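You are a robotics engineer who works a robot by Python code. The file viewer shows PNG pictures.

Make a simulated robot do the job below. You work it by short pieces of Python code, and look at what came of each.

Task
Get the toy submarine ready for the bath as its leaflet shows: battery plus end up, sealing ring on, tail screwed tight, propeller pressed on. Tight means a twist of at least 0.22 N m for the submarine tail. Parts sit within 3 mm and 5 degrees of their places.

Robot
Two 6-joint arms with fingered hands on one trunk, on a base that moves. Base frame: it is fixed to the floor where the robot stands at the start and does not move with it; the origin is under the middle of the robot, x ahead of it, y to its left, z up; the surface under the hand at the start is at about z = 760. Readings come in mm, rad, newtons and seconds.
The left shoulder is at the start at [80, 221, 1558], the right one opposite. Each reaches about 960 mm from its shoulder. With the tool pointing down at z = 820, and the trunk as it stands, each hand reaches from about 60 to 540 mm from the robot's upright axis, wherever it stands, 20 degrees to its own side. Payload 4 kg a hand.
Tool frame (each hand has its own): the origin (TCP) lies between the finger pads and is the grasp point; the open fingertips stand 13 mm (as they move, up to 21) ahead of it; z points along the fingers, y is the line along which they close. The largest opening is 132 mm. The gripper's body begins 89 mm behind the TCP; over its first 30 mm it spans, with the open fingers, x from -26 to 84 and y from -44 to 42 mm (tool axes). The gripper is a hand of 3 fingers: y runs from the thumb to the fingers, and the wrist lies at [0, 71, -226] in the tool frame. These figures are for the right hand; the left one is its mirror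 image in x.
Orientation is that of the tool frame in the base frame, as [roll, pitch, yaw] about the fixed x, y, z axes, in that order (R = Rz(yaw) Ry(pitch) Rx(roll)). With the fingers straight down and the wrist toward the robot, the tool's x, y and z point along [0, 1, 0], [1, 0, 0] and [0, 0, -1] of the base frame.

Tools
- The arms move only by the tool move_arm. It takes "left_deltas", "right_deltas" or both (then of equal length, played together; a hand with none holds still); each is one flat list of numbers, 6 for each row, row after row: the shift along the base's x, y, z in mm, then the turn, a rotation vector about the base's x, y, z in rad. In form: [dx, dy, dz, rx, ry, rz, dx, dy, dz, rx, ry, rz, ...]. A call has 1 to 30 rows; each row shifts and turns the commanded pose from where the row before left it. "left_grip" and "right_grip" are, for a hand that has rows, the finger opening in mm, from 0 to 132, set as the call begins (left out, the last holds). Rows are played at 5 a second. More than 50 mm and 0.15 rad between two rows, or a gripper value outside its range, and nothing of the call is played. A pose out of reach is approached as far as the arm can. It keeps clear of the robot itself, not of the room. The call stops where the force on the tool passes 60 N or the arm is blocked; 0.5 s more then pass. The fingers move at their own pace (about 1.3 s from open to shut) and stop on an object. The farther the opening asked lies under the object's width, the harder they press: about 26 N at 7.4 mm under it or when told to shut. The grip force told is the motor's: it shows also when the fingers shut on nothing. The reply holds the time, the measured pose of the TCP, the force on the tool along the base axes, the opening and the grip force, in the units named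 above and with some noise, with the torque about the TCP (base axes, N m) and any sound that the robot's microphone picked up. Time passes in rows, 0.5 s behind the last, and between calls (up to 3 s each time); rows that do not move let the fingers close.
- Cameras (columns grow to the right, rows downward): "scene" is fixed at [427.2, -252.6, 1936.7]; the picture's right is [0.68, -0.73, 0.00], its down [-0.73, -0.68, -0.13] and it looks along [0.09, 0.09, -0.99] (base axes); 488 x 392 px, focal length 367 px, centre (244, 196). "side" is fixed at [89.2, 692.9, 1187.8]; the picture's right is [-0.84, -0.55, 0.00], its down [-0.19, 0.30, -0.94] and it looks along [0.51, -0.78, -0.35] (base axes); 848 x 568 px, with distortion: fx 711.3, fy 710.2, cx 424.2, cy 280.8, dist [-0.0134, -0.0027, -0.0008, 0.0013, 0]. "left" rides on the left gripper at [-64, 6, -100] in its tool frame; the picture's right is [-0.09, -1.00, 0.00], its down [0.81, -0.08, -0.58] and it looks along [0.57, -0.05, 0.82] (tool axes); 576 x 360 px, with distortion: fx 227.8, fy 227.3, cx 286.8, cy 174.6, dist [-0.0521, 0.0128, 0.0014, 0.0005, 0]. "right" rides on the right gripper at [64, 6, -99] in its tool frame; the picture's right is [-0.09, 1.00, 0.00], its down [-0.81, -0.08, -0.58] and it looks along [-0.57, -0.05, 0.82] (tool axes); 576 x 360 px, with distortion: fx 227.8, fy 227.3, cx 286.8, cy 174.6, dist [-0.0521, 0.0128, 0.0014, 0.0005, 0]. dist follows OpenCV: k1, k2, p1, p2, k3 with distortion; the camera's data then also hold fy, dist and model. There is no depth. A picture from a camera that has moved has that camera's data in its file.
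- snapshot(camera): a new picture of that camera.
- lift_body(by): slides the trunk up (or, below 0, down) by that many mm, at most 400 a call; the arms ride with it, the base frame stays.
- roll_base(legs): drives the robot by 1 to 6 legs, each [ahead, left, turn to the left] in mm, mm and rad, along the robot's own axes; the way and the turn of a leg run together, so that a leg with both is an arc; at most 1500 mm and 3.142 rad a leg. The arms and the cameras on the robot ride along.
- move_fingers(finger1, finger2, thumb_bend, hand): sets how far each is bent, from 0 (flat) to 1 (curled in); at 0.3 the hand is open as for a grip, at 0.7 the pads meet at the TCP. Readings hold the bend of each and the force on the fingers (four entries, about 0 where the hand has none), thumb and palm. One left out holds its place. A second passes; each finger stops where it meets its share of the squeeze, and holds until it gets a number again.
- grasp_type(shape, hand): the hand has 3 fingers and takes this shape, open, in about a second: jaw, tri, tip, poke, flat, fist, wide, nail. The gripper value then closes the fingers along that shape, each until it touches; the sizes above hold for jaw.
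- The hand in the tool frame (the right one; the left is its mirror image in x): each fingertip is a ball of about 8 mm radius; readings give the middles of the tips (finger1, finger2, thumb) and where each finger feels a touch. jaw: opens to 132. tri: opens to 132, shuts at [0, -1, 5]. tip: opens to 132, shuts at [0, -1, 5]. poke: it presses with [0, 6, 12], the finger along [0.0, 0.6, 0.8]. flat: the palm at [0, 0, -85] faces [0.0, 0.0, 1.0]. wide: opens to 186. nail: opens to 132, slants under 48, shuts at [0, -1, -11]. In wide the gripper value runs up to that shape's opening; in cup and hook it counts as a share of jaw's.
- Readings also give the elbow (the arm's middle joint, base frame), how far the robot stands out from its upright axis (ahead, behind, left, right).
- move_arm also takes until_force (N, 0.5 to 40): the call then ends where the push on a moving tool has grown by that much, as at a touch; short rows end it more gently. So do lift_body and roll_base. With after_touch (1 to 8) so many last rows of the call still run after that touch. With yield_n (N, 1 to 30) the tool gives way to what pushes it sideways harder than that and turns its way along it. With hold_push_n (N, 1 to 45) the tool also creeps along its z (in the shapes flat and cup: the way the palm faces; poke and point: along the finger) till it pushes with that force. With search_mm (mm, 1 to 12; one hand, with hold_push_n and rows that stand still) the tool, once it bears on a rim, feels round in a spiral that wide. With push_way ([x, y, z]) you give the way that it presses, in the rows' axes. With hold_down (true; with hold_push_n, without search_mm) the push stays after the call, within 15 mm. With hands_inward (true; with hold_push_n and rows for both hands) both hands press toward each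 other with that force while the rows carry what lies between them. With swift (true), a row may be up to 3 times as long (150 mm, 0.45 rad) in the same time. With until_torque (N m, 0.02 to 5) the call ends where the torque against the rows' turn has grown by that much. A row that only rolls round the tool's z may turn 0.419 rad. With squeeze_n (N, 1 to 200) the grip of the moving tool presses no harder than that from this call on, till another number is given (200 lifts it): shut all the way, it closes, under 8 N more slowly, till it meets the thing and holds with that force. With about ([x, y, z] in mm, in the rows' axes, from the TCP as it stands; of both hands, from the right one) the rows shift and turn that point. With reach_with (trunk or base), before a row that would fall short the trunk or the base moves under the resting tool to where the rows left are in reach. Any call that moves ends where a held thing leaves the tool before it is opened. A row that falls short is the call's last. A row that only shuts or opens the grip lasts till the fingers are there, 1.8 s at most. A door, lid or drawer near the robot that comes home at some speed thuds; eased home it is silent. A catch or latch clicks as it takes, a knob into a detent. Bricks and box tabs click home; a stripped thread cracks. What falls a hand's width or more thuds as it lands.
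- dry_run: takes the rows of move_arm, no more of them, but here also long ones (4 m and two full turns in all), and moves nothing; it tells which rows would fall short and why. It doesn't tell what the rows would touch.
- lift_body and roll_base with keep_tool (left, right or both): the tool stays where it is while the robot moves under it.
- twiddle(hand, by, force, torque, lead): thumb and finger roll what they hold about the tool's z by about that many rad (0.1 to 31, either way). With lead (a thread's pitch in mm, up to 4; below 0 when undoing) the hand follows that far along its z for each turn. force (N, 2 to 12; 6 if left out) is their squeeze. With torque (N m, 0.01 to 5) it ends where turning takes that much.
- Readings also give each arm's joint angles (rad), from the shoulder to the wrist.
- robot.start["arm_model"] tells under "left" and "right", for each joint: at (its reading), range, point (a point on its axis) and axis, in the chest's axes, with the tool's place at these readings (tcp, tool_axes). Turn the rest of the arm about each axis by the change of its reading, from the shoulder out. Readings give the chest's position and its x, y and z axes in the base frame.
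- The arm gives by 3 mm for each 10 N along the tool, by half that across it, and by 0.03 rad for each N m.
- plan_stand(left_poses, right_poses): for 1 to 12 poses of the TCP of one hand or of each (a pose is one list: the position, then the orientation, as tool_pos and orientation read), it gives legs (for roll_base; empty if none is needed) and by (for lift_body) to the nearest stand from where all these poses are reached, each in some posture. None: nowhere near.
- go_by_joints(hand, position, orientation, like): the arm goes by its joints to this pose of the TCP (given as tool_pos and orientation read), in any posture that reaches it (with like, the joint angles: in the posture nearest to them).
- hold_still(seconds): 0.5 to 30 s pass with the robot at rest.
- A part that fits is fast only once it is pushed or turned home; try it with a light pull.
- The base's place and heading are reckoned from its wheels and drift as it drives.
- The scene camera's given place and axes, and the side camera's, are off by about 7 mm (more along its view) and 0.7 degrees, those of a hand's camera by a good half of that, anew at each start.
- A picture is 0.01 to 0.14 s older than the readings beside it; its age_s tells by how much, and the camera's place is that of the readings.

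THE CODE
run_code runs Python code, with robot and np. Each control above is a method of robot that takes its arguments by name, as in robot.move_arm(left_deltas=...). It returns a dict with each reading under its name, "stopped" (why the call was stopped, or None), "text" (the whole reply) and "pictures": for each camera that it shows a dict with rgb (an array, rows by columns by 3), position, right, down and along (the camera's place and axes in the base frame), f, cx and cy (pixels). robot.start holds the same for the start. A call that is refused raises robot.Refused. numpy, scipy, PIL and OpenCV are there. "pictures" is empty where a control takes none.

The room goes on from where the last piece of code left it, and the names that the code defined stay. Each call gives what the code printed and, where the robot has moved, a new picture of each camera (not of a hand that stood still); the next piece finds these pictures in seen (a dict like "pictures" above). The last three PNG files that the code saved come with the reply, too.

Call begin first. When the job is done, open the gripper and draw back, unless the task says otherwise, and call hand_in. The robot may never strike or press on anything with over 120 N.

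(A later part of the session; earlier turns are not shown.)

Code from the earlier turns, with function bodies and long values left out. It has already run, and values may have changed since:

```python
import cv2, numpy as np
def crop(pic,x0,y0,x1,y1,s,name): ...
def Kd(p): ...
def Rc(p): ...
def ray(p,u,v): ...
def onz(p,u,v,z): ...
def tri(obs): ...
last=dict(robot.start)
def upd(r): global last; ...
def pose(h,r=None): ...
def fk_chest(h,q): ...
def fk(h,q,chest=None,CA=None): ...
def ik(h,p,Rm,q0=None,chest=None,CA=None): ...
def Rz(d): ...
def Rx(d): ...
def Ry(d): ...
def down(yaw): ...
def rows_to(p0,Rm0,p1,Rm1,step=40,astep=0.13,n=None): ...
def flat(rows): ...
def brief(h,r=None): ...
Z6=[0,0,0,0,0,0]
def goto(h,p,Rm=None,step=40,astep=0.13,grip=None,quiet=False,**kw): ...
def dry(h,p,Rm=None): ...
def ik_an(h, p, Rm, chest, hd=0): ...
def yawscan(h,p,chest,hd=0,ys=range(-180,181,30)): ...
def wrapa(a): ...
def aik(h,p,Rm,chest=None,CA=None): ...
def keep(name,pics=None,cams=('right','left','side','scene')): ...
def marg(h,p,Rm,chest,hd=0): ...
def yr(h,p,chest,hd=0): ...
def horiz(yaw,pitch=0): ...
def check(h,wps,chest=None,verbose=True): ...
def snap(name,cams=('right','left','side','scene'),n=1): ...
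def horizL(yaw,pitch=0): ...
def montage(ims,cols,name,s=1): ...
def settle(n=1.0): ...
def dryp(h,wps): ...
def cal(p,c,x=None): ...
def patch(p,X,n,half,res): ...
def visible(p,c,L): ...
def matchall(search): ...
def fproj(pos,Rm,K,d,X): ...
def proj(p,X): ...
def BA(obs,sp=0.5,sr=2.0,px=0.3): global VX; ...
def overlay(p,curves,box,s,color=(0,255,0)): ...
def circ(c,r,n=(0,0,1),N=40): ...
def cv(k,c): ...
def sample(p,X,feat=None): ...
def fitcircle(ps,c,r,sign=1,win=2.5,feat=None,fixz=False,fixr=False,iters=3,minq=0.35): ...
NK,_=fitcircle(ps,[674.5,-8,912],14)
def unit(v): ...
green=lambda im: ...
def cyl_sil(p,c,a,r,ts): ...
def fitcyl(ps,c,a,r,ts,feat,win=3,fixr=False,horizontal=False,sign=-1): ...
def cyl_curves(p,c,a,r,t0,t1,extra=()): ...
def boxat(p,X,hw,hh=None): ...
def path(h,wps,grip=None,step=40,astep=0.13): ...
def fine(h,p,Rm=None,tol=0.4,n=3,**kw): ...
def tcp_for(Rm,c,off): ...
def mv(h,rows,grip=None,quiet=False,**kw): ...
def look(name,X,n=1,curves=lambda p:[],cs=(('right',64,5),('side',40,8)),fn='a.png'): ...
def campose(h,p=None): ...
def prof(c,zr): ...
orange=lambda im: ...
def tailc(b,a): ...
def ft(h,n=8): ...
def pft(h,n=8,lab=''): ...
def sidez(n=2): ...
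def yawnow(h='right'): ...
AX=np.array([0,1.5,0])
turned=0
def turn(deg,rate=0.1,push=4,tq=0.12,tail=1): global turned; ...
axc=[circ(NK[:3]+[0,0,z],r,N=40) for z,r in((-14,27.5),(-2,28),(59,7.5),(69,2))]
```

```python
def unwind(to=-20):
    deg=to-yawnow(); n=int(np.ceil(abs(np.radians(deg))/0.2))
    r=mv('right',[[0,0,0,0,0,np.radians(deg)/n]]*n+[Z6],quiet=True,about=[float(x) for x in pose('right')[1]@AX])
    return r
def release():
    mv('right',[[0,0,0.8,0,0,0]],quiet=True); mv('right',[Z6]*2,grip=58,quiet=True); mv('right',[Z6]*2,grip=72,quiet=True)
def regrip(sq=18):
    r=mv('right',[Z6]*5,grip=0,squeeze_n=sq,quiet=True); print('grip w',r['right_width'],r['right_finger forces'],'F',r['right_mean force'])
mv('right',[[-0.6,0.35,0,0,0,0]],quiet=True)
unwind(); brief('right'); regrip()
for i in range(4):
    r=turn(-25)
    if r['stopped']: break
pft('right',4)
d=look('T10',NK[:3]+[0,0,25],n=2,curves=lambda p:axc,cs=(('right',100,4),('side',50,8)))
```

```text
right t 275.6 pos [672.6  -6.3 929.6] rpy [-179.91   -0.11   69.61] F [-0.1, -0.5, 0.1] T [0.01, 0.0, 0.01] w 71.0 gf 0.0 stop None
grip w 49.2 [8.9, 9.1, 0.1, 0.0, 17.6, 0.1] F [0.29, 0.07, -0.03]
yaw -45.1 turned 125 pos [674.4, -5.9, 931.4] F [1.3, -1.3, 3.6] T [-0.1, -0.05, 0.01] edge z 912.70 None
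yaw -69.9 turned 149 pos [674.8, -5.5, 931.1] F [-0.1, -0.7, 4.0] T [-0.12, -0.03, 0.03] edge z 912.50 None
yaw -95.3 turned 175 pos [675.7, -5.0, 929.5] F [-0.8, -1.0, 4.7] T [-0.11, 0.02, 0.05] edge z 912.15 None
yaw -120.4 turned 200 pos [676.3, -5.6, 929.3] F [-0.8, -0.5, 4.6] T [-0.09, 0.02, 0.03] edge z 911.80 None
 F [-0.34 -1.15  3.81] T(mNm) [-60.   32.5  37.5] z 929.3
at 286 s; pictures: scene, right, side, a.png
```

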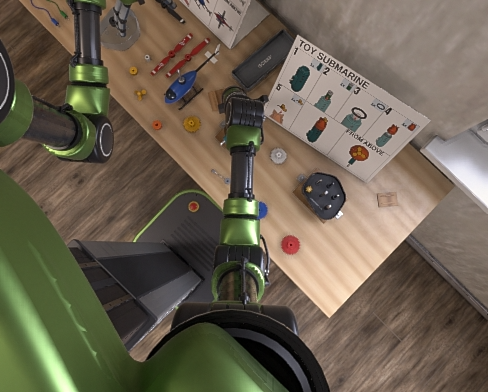

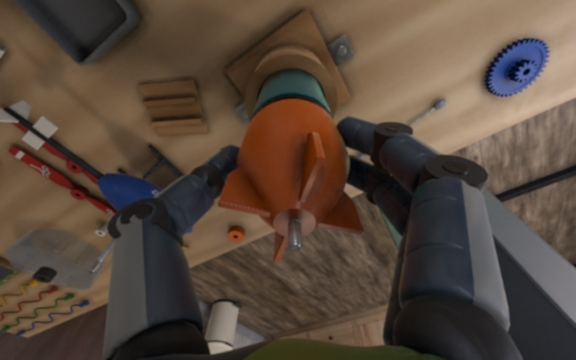

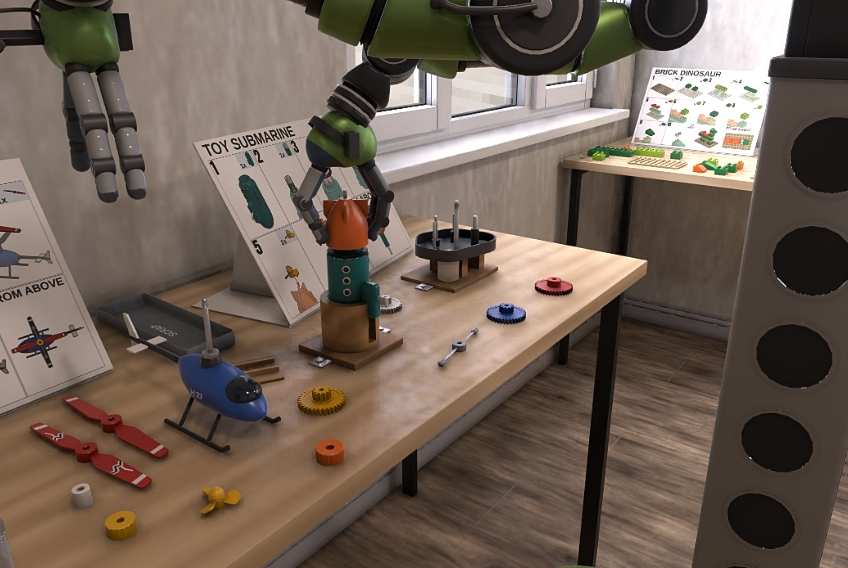

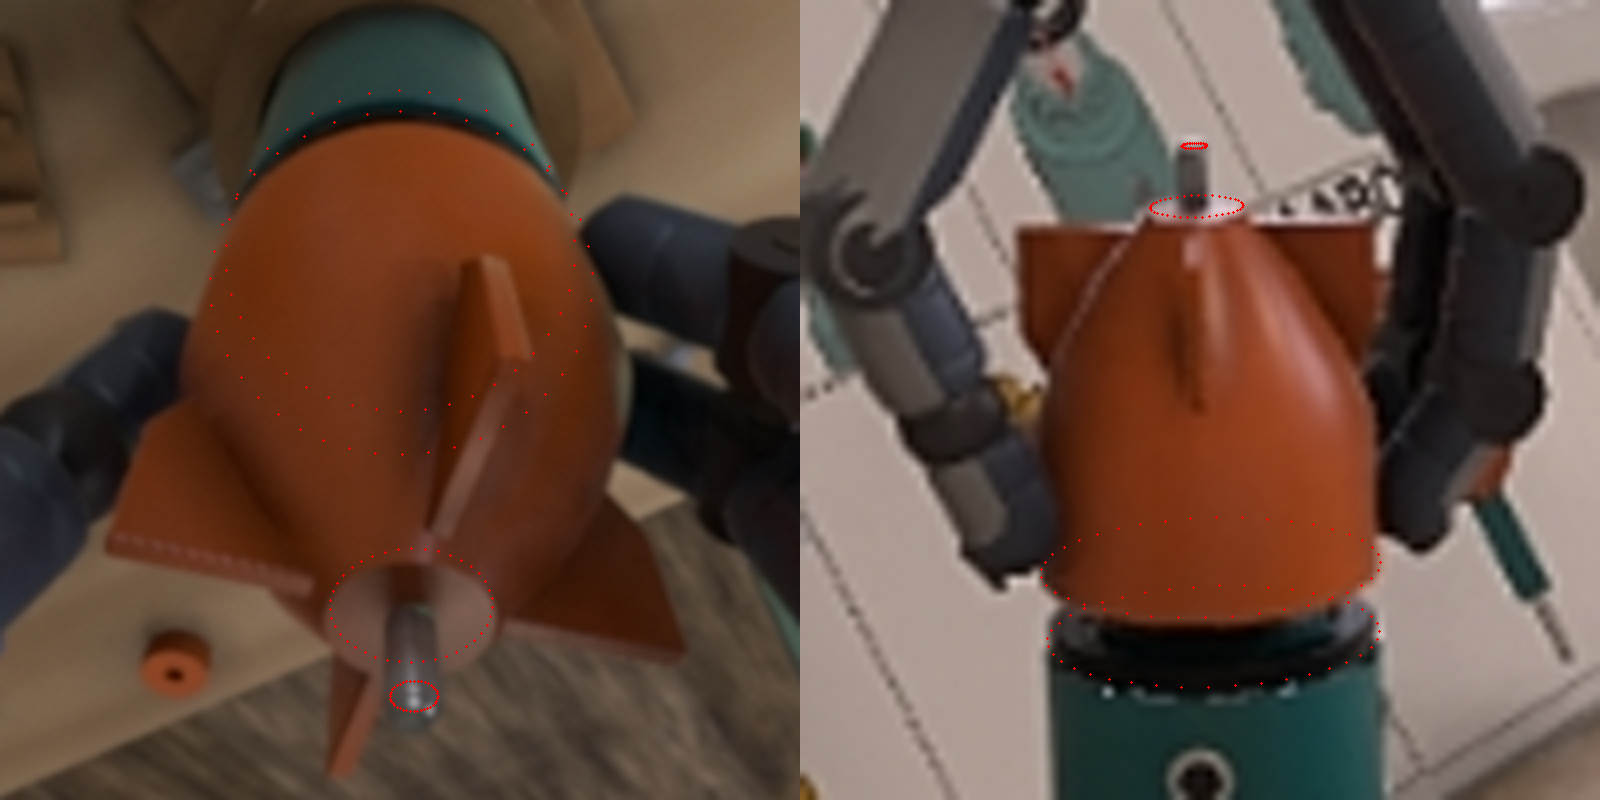

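```python
def release():
    mv('right',[[0,0,1.2,0,0,0]],quiet=True); mv('right',[Z6]*2,grip=58,quiet=True); mv('right',[Z6]*2,grip=72,quiet=True)
def stroke(rate=0.08,tq=0.1,push=3):
    release(); unwind(); regrip()
    for i in range(4):
        r=turn(-25,rate=rate,tq=tq,push=push)
        if r['stopped'] or abs(r['right_ft_torque'][2])>0.12: return True
    return False
for k in range(2):
    if stroke(): break
pft('right',4)
d=look('T11',NK[:3]+[0,0,25],n=2,cs=(('right',100,4),('side',50,8)))
```

```text
grip w 49.4 [8.6, 8.7, 0.1, 0.0, 16.7, 0.0] F [0.14, -0.05, 0.07]
yaw -44.8 turned 225 pos [674.1, -5.5, 927.6] F [1.1, 0.2, 3.4] T [-0.04, -0.02, 0.03] edge z 911.35 None
yaw -69.9 turned 250 pos [673.7, -4.5, 928.8] F [0.8, -1.2, 4.5] T [-0.09, -0.03, 0.05] edge z 910.75 None
yaw -94.9 turned 275 pos [675.3, -4.6, 927.1] F [0.0, -0.8, 3.2] T [-0.01, -0.04, 0.04] edge z 910.70 None
yaw -119.7 turned 300 pos [675.7, -4.8, 926.9] F [0.4, -0.8, 2.6] T [-0.06, -0.01, 0.04] edge z 910.30 None
grip w 49.0 [8.9, 9.4, 0.0, 0.0, 18.0, 0.0] F [0.09, 0.09, 0.14]
yaw -44.7 turned 324 pos [675.1, -5.2, 925.7] F [-0.8, -0.6, 1.8] T [-0.03, 0.0, 0.02] edge z 910.70 None
yaw -69.7 turned 349 pos [675.4, -5.0, 925.6] F [0.5, -1.9, 1.9] T [-0.03, 0.0, 0.05] edge z 910.35 None
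yaw -95.2 turned 375 pos [675.4, -5.1, 925.6] F [0.6, -1.6, 5.1] T [-0.02, 0.01, 0.05] edge z 910.00 None
yaw -120.3 turned 400 pos [676.2, -5.9, 927.0] F [-0.1, -1.7, 2.8] T [-0.08, 0.04, 0.03] edge z 909.70 None
 F [ 0.   -1.17  2.73] T(mNm) [-55.   45.   32.5] z 927.0
at 316 s; pictures: scene, right, side, a.png
```

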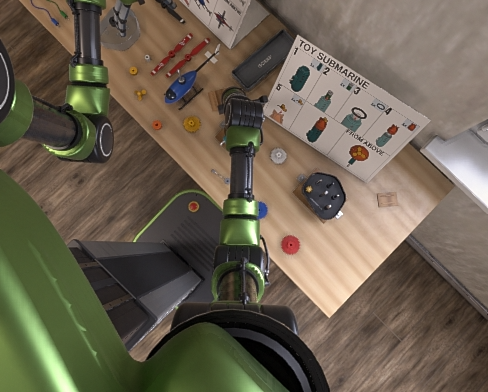

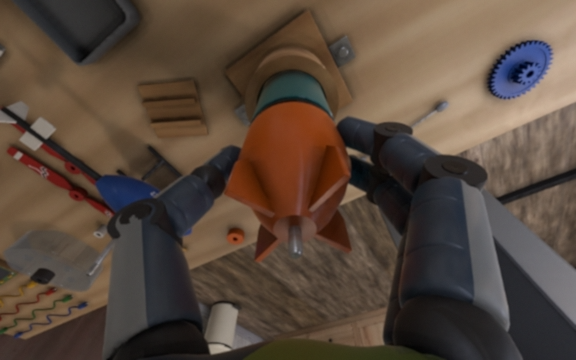

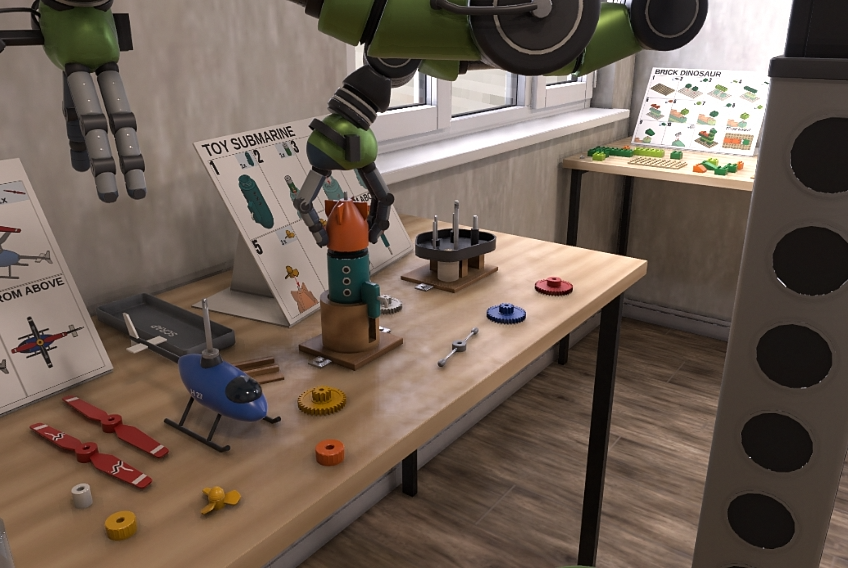

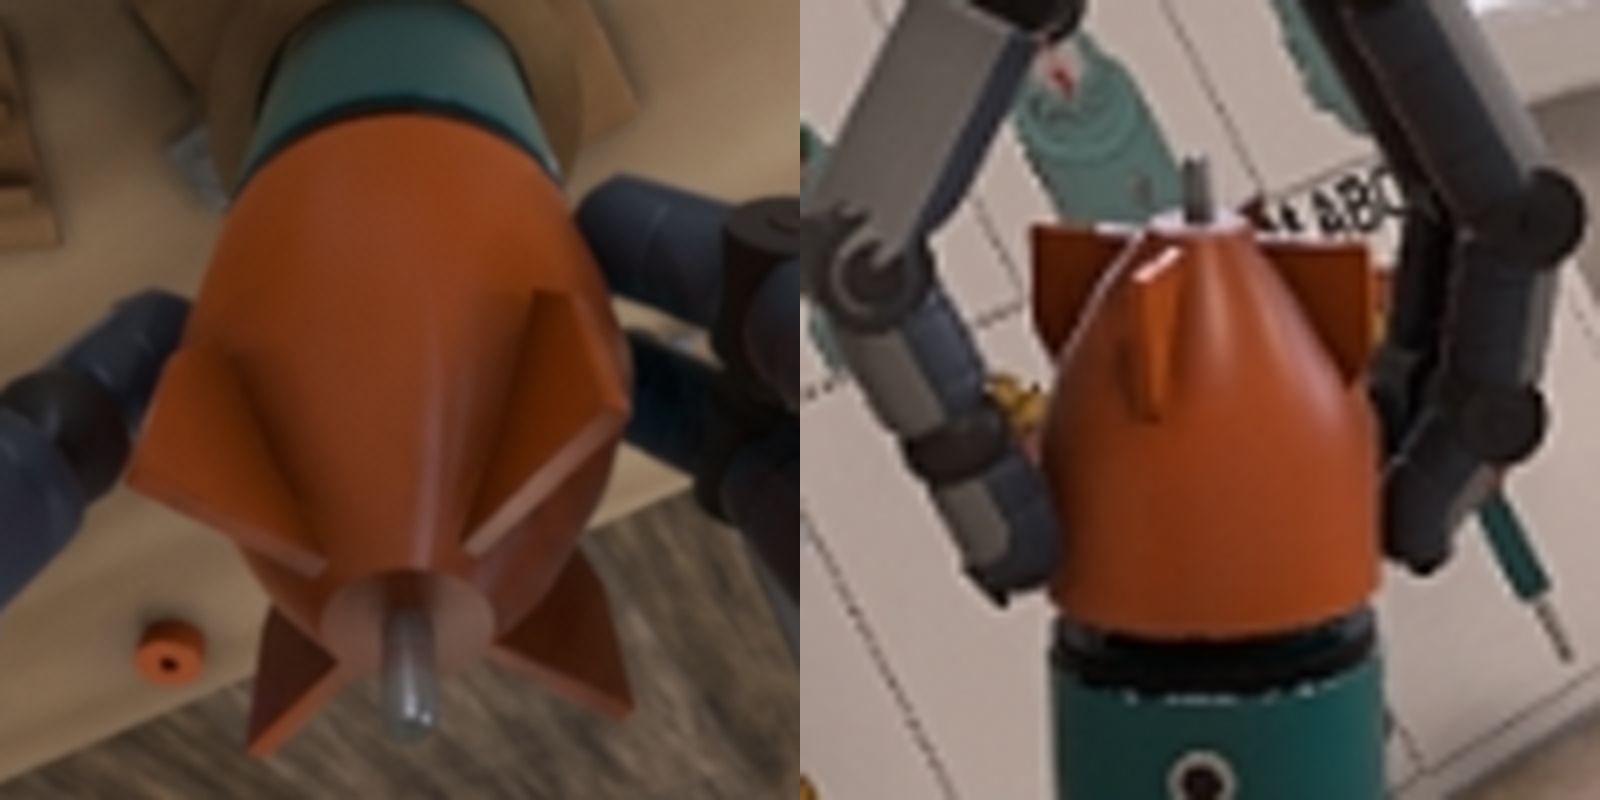

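```python
def stroke(rate=0.06,tq=0.1,push=3,adj=None):
    release()
    if adj is not None: mv('right',[list(adj)+[0,0,0]],quiet=True)
    unwind(); regrip()
    for i in range(5):
        r=turn(-20,rate=rate,tq=tq,push=push)
        if r['stopped'] or abs(r['right_ft_torque'][2])>0.12: return True
    return False
hit=stroke(adj=(-0.5,0.1,2.0))
if not hit: hit=stroke()
pft('right',4)
d=look('T12',NK[:3]+[0,0,25],n=2,cs=(('right',100,4),('side',50,8)))
```

```text
grip w 49.3 [8.9, 9.0, 0.1, 0.1, 17.3, 0.1] F [0.25, -0.03, -0.17]
yaw -39.9 turned 420 pos [674.6, -5.2, 927.3] F [0.9, 0.2, 3.5] T [-0.05, -0.11, 0.02] edge z 909.75 None
yaw -59.6 turned 439 pos [674.9, -4.9, 927.1] F [0.2, -1.1, 4.0] T [-0.04, -0.09, 0.0] edge z 909.35 None
yaw -79.5 turned 459 pos [673.9, -5.1, 926.5] F [1.0, -1.8, 5.3] T [-0.05, -0.03, 0.07] edge z 909.15 None
yaw -99.6 turned 479 pos [674.2, -4.9, 926.3] F [1.6, -1.6, 4.2] T [-0.06, -0.04, 0.04] edge z 908.75 None
yaw -119.5 turned 499 pos [675.0, -4.9, 927.4] F [0.3, -0.7, 2.6] T [0.0, -0.02, 0.07] edge z 908.55 None
grip w 48.9 [8.3, 8.9, 0.1, 0.1, 16.5, 0.0] F [0.19, 0.0, -0.06]
yaw -40.0 turned 519 pos [674.1, -4.9, 927.9] F [0.4, -0.1, 4.2] T [-0.03, -0.09, 0.06] edge z 908.95 None
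yaw -60.0 turned 539 pos [674.5, -5.0, 926.2] F [1.5, -1.0, 3.7] T [-0.11, -0.06, 0.06] edge z 908.90 None
yaw -80.0 turned 559 pos [674.8, -4.9, 926.1] F [1.4, -1.5, 1.9] T [-0.08, 0.0, 0.05] edge z 908.30 None
yaw -100.4 turned 579 pos [675.3, -4.1, 925.5] F [0.6, -1.1, 2.7] T [0.0, -0.04, 0.0] edge z 907.80 None
yaw -120.2 turned 599 pos [675.4, -4.4, 925.3] F [0.4, -1.1, 3.3] T [0.01, -0.01, 0.07] edge z 907.40 None
 F [ 0.2  -0.91  2.76] T(mNm) [-15.  -22.5  40. ] z 925.4
at 350 s; pictures: scene, side, a.png
```

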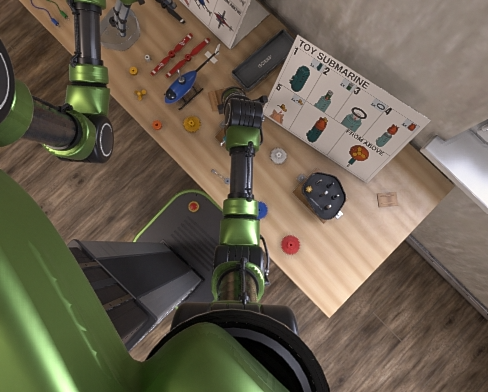

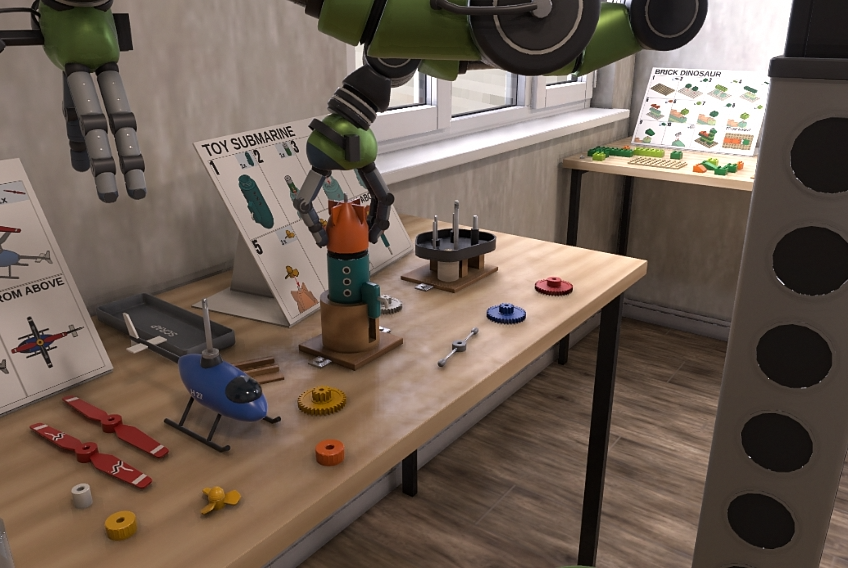

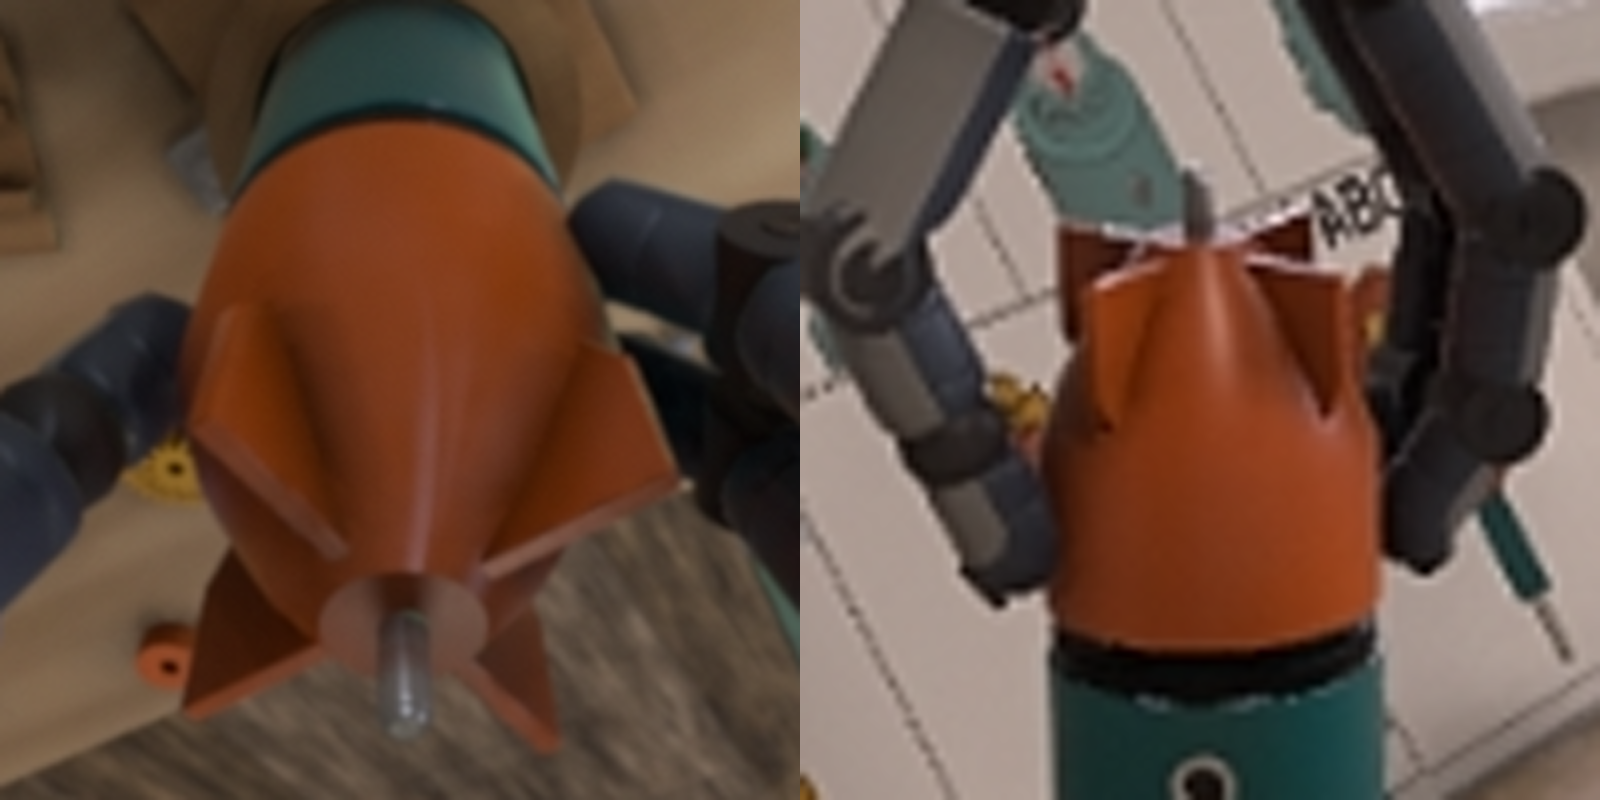

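```python
def stroke(rate=0.04,tq=0.08,push=3,adj=None,piece=10,sq=22):
    release()
    if adj is not None: mv('right',[list(adj)+[0,0,0]],quiet=True)
    unwind(); regrip(sq)
    while yawnow()>-115:
        r=turn(-piece,rate=rate,tq=tq,push=push)
        if r['stopped'] or abs(r['right_ft_torque'][2])>0.11: return True
    return False
hit=stroke()
pft('right',6)
d=look('T13',NK[:3]+[0,0,25],n=2,cs=(('right',100,4),('side',50,8)))
```

```text
grip w 48.9 [10.1, 11.0, 0.1, 0.0, 21.1, 0.0] F [0.23, 0.02, -0.16]
yaw -29.7 turned 609 pos [674.0, -4.1, 926.2] F [0.6, -0.6, 2.0] T [-0.03, -0.05, 0.03] edge z 908.30 None
yaw -39.7 turned 619 pos [674.1, -4.2, 926.1] F [1.2, -1.0, 1.5] T [-0.07, -0.08, 0.05] edge z 908.20 None
yaw -49.8 turned 629 pos [674.1, -3.8, 925.9] F [1.5, -0.4, 4.4] T [-0.11, -0.08, 0.04] edge z 908.15 None
yaw -59.9 turned 639 pos [674.3, -3.7, 925.8] F [1.4, -0.6, 4.0] T [-0.12, -0.05, 0.02] edge z 907.85 None
yaw -69.5 turned 649 pos [675.0, -4.6, 925.1] F [2.2, -1.0, 3.0] T [-0.06, -0.05, 0.03] edge z 907.70 None
yaw -79.5 turned 659 pos [675.0, -5.0, 925.3] F [1.4, -0.6, 2.0] T [0.04, 0.0, 0.03] edge z 907.30 None
yaw -89.7 turned 669 pos [675.2, -4.4, 925.2] F [1.1, -2.1, 2.2] T [-0.04, 0.0, 0.04] edge z 906.80 None
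yaw -99.6 turned 679 pos [675.4, -4.8, 925.1] F [0.9, -0.9, 2.6] T [0.03, -0.02, 0.06] edge z 906.70 None
yaw -109.6 turned 689 pos [676.0, -4.1, 926.0] F [0.6, -2.0, 3.5] T [-0.01, 0.0, 0.03] edge z 906.40 None
yaw -119.5 turned 699 pos [675.9, -4.3, 926.0] F [0.2, -1.0, 2.7] T [0.01, -0.04, 0.04] edge z 906.25 None
 F [ 0.13 -0.6   2.83] T(mNm) [  3.33 -50.    26.67] z 926.0
at 376 s; pictures: scene, side, a.png
```

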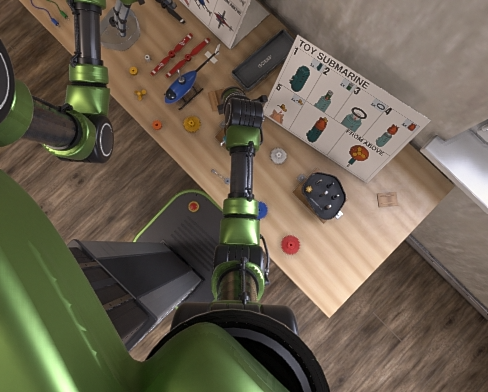

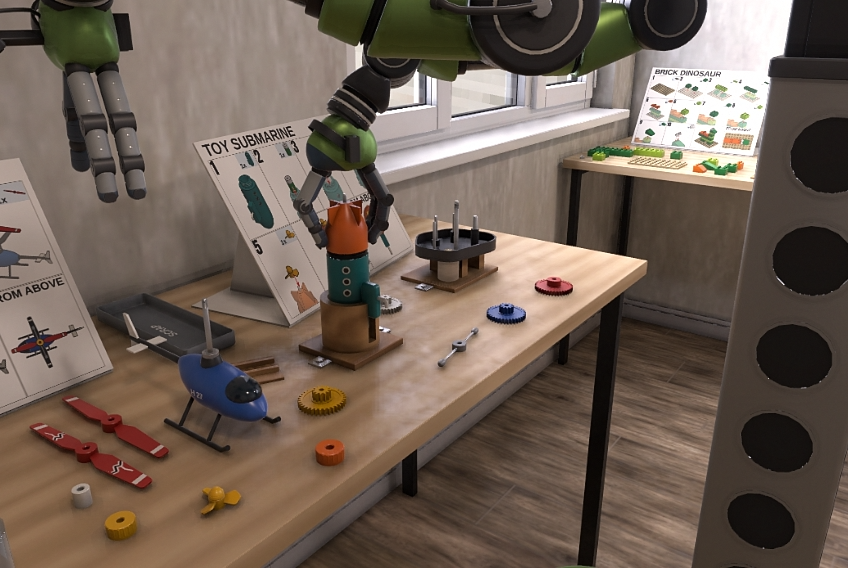

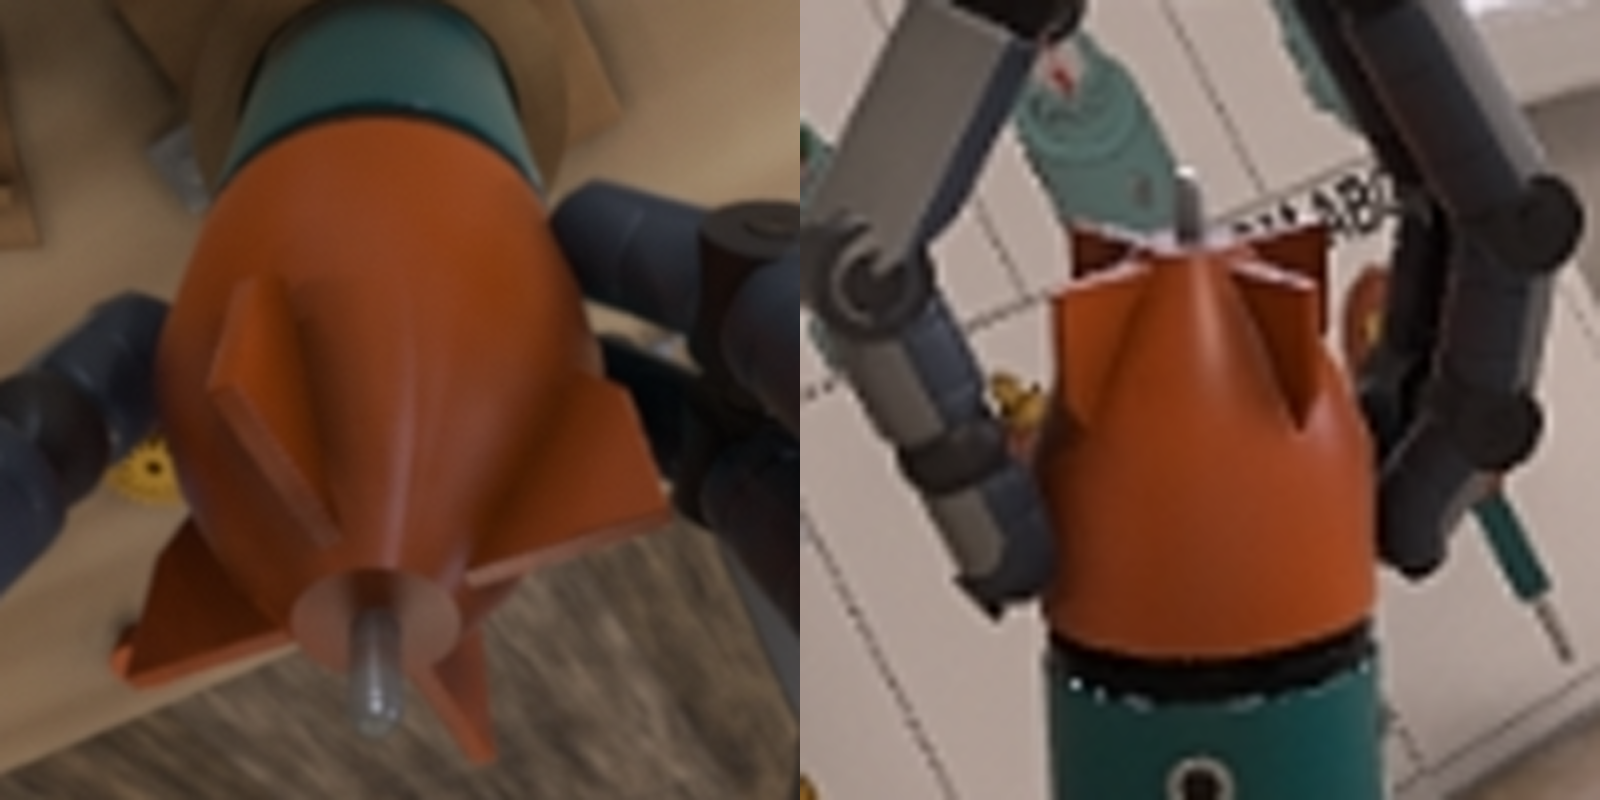

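```python
release(); settle(0.5)
d=snap('T14',n=2); p=cal(d['right'],'right'); tp,tR=campose('right',d['right']); ez=np.median(sidez()); print(ez,tp,pose('right')[0])
b=boxat(p,[NK[0],NK[1],ez+50],60)
montage([overlay(p,[circ([NK[0],NK[1],ez+z],r) for z,r in((61,7.5),(71,2))],b,7,(0,255,0)),overlay(cal(d['side'],'side'),[circ([NK[0],NK[1],ez+z],r) for z,r in((0,28),(61,7.5),(71,2))],boxat(cal(d['side'],'side'),[NK[0],NK[1],ez+30],42),10,(0,255,0))],2,'a.png')
print(b, tR.T@(np.array([NK[0],NK[1],ez])-tp))
```

```text
907.2499999999934 [676.63  -3.31 926.52] [676.2  -4.  926.3]
(240, 135, 360, 255) [ 1.16  4.51 19.28]
at 379 s; pictures: scene, right, side, a.png
```

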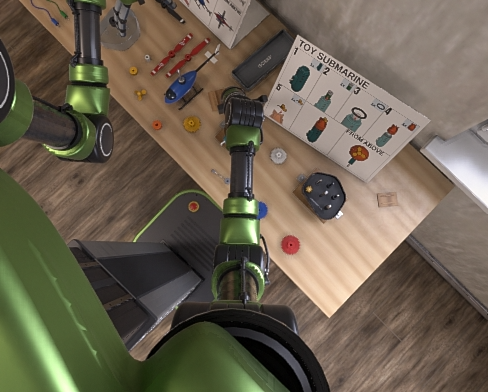

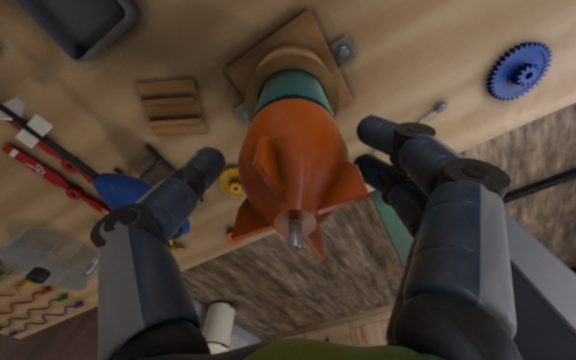

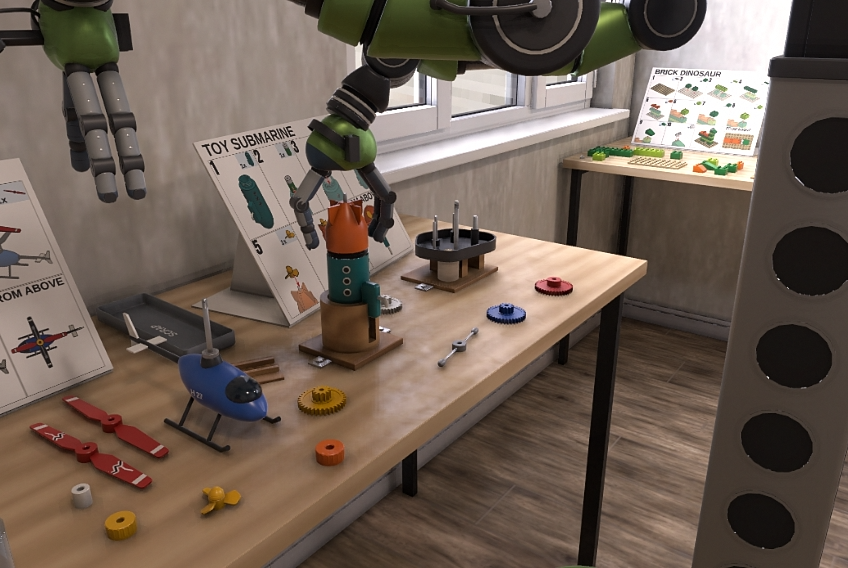

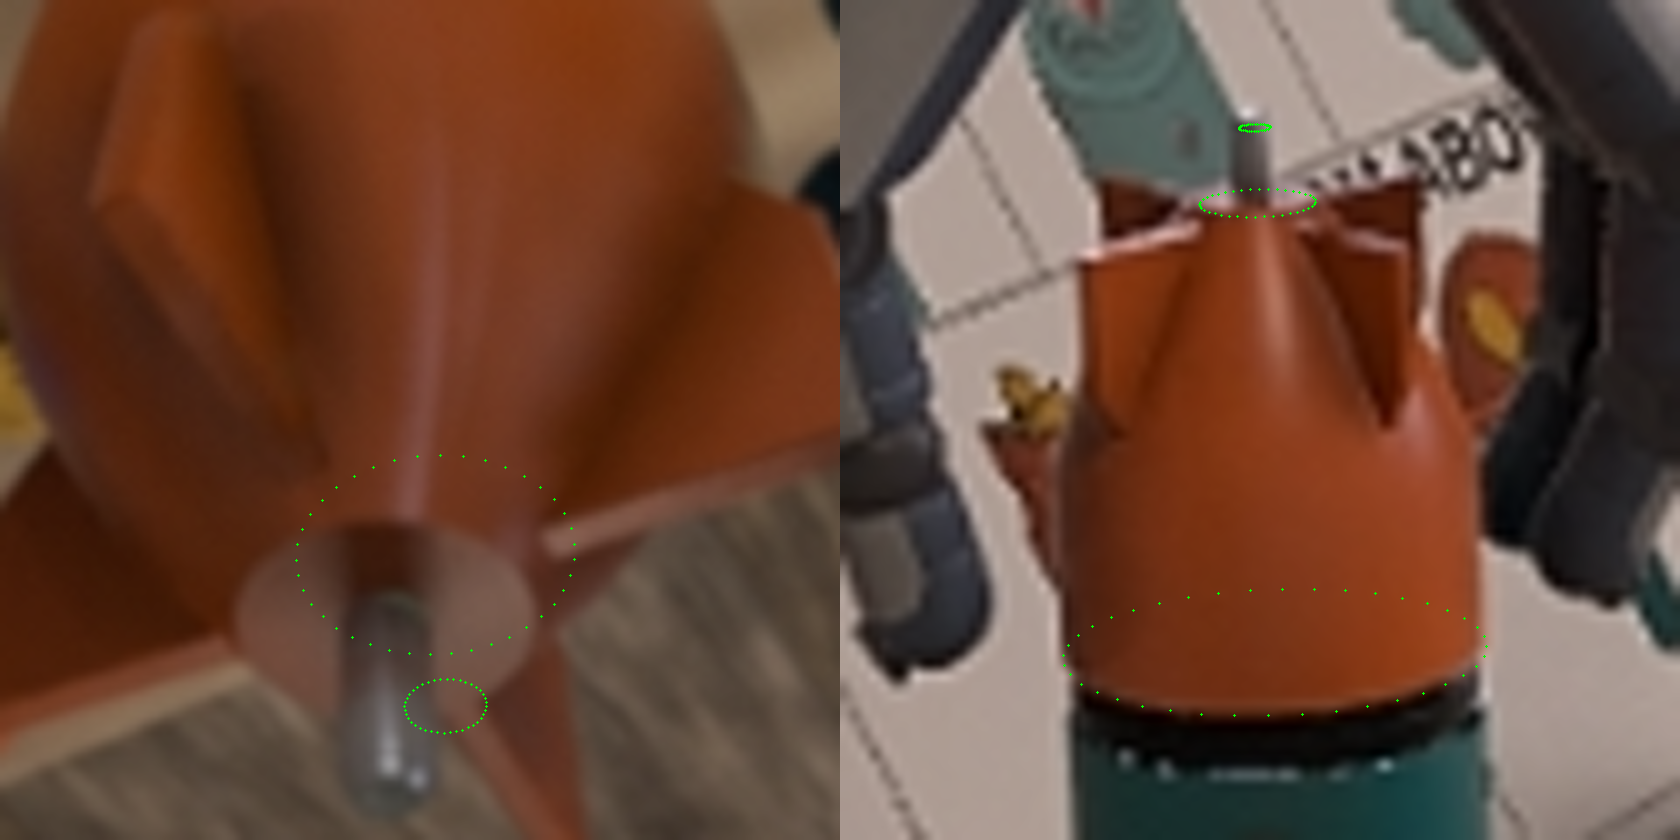

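```python
mv('right',[[-1.9,0.3,0,0,0,0]],quiet=True); unwind(); regrip(22)
mv('right',[[0.4,-0.75,0,0,0,0]]*4+[Z6]*2); print(last['right_mean force'],sidez())
hit=False
while yawnow()>-115:
    r=turn(-10,rate=0.04,tq=0.08,push=3)
    if r['stopped'] or abs(r['right_ft_torque'][2])>0.11: hit=True; break
pft('right',6)
axc=[circ([NK[0],NK[1],906+z],r) for z,r in((0,28),(61,7.5),(71,2))]
d=look('T15',NK[:3]+[0,0,25],n=2,curves=lambda p:axc,cs=(('right',100,4),('side',50,8)))
```

```text
grip w 49.3 [10.9, 11.4, 0.1, 0.0, 21.5, 0.0] F [0.25, -0.15, 0.26]
right t 385.9 pos [672.5  -8.9 926.4] rpy [-179.68   -0.11   69.67] F [0.0, 0.6, 0.2] T [0.03, 0.06, -0.02] w 49.3 gf 22.6 stop None
[-0.38, 0.42, 0.15] [908.05 908.15 908.15 908.   907.95]
yaw -29.7 turned 708 pos [672.7, -8.6, 926.1] F [0.1, 0.2, 2.5] T [0.02, 0.03, 0.04] edge z 907.95 None
yaw -40.1 turned 719 pos [672.5, -8.6, 924.9] F [-0.6, 1.0, 2.3] T [0.05, 0.03, 0.02] edge z 907.65 None
yaw -50.1 turned 729 pos [672.7, -8.4, 924.7] F [1.3, 0.4, 4.0] T [0.05, 0.0, 0.04] edge z 907.75 None
yaw -60.0 turned 739 pos [674.6, -6.6, 925.5] F [-0.4, 1.1, 2.8] T [0.12, 0.06, 0.09] edge z 907.80 None
yaw -70.1 turned 749 pos [674.7, -6.5, 925.4] F [0.3, 1.7, 2.9] T [0.13, 0.01, 0.06] edge z 907.80 None
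yaw -79.9 turned 758 pos [674.8, -6.5, 925.3] F [0.0, 2.0, 2.1] T [0.11, -0.01, 0.0] edge z 907.65 None
yaw -90.1 turned 769 pos [673.0, -6.9, 924.9] F [0.5, 0.7, 3.1] T [0.12, -0.01, 0.06] edge z 907.65 None
yaw -100.1 turned 779 pos [673.1, -7.0, 925.0] F [0.5, 1.7, 2.5] T [0.14, -0.02, 0.04] edge z 907.60 None
yaw -109.9 turned 788 pos [673.5, -7.2, 924.9] F [-0.5, 1.7, 4.6] T [0.18, -0.06, 0.06] edge z 907.60 None
yaw -120.0 turned 798 pos [673.3, -7.2, 924.9] F [1.1, 1.6, 0.8] T [0.14, -0.09, 0.04] edge z 907.40 None
 F [-0.16  0.95  3.94] T(mNm) [131.67 -55.    43.33] z 924.5
at 405 s; pictures: scene, right, side, a.png
```

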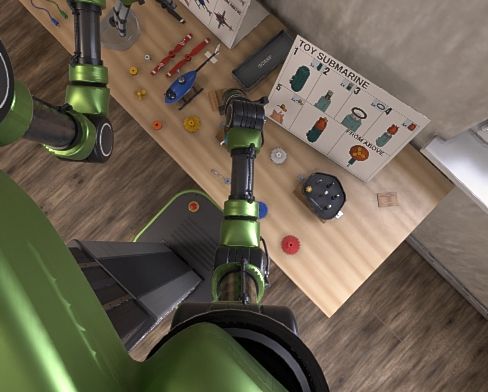

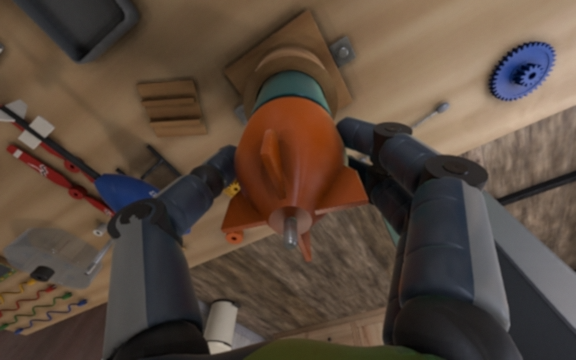

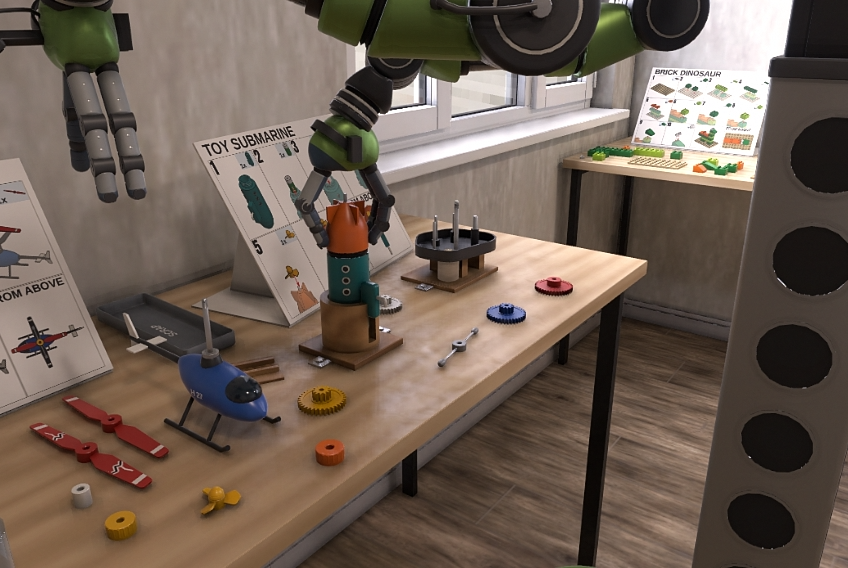

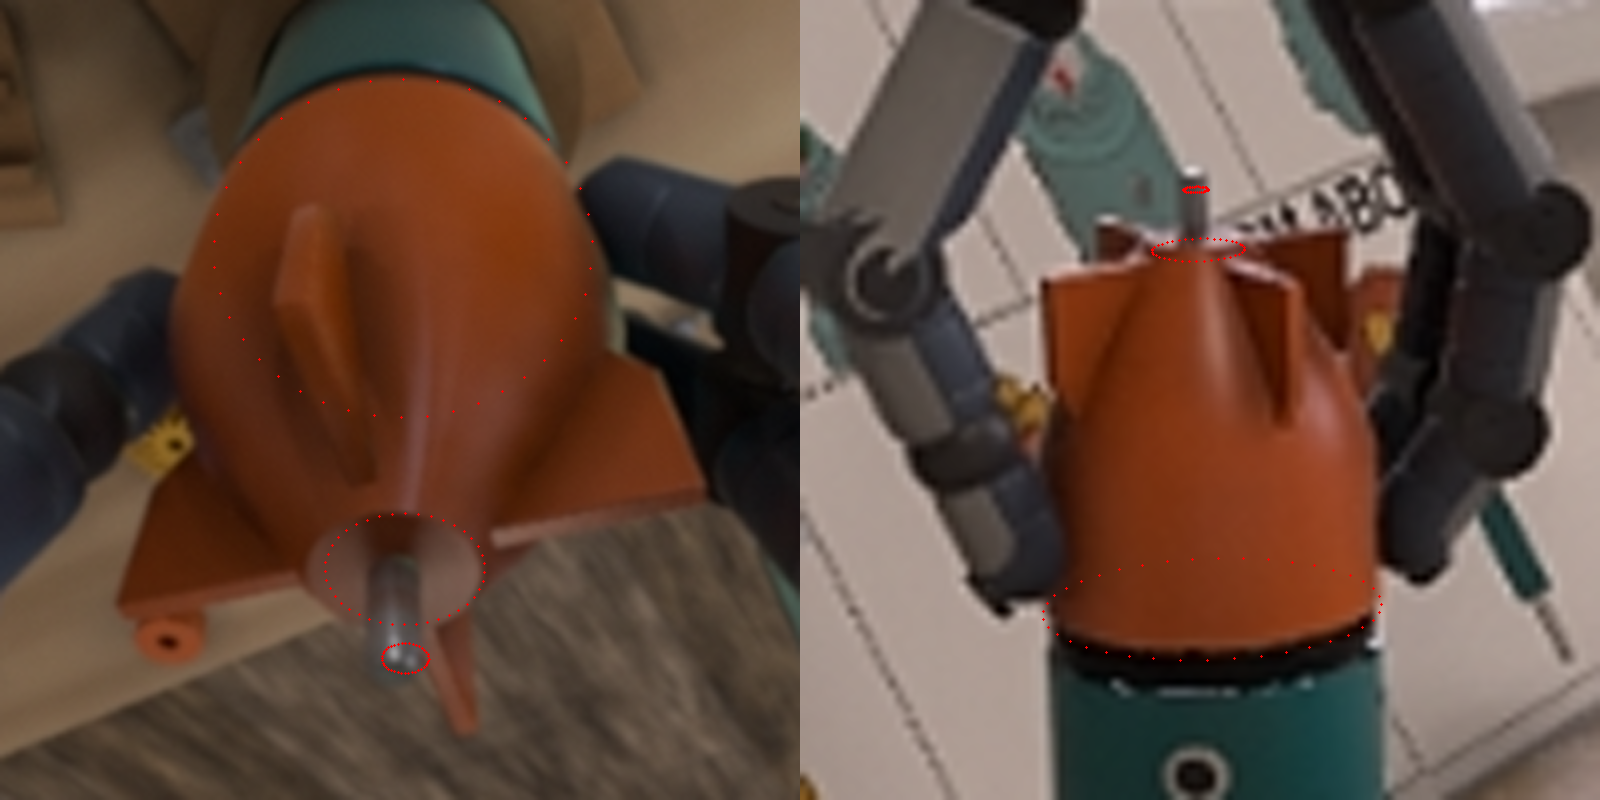

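```python
hit=stroke(piece=8)
pft('right',6)
d=look('T16',NK[:3]+[0,0,25],n=2,curves=lambda p:axc,cs=(('right',100,4),('side',50,8)))
```

```text
grip w 49.0 [10.4, 10.9, 0.0, 0.0, 20.8, 0.0] F [0.04, 0.03, -0.11]
yaw -27.8 turned 806 pos [672.8, -8.6, 923.2] F [-0.9, 0.2, 3.9] T [-0.02, 0.0, 0.04] edge z 907.50 None
yaw -35.9 turned 814 pos [672.7, -8.3, 923.2] F [-0.3, 0.9, 4.2] T [0.0, -0.01, 0.05] edge z 907.35 None
yaw -43.9 turned 822 pos [673.2, -7.3, 922.8] F [1.5, 0.3, 2.4] T [-0.05, -0.07, 0.02] edge z 907.25 None
yaw -52.0 turned 830 pos [673.3, -7.0, 922.7] F [1.7, 0.5, 1.7] T [-0.05, -0.06, 0.04] edge z 907.15 None
yaw -59.9 turned 838 pos [673.3, -6.8, 922.6] F [1.2, -0.4, 2.9] T [-0.03, -0.02, 0.03] edge z 907.10 None
yaw -68.0 turned 846 pos [673.4, -7.9, 924.2] F [0.4, 1.4, 2.5] T [0.01, 0.04, 0.09] edge z 906.75 None
yaw -76.0 turned 854 pos [673.6, -7.7, 924.2] F [0.4, 0.0, 2.0] T [0.01, -0.04, 0.02] edge z 906.75 None
yaw -84.0 turned 862 pos [672.5, -6.6, 922.0] F [1.4, 1.4, 3.8] T [0.02, 0.02, 0.04] edge z 906.90 None
yaw -92.1 turned 870 pos [672.8, -6.8, 922.0] F [-0.3, 0.6, 2.0] T [0.06, -0.03, 0.03] edge z 906.95 None
yaw -100.1 turned 878 pos [673.0, -6.8, 922.0] F [1.4, 1.0, 2.5] T [0.05, 0.01, 0.06] edge z 906.90 None
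yaw -107.9 turned 886 pos [673.0, -6.7, 921.9] F [0.3, 1.4, 2.3] T [0.01, -0.07, 0.02] edge z 906.55 None
yaw -116.0 turned 894 pos [675.2, -7.3, 922.6] F [0.3, 0.0, 2.2] T [0.03, -0.04, 0.02] edge z 906.65 None
 F [1.26 1.52 2.27] T(mNm) [ 66.67 -30.    43.33] z 922.6
at 430 s; pictures: scene, right, side, a.png
```

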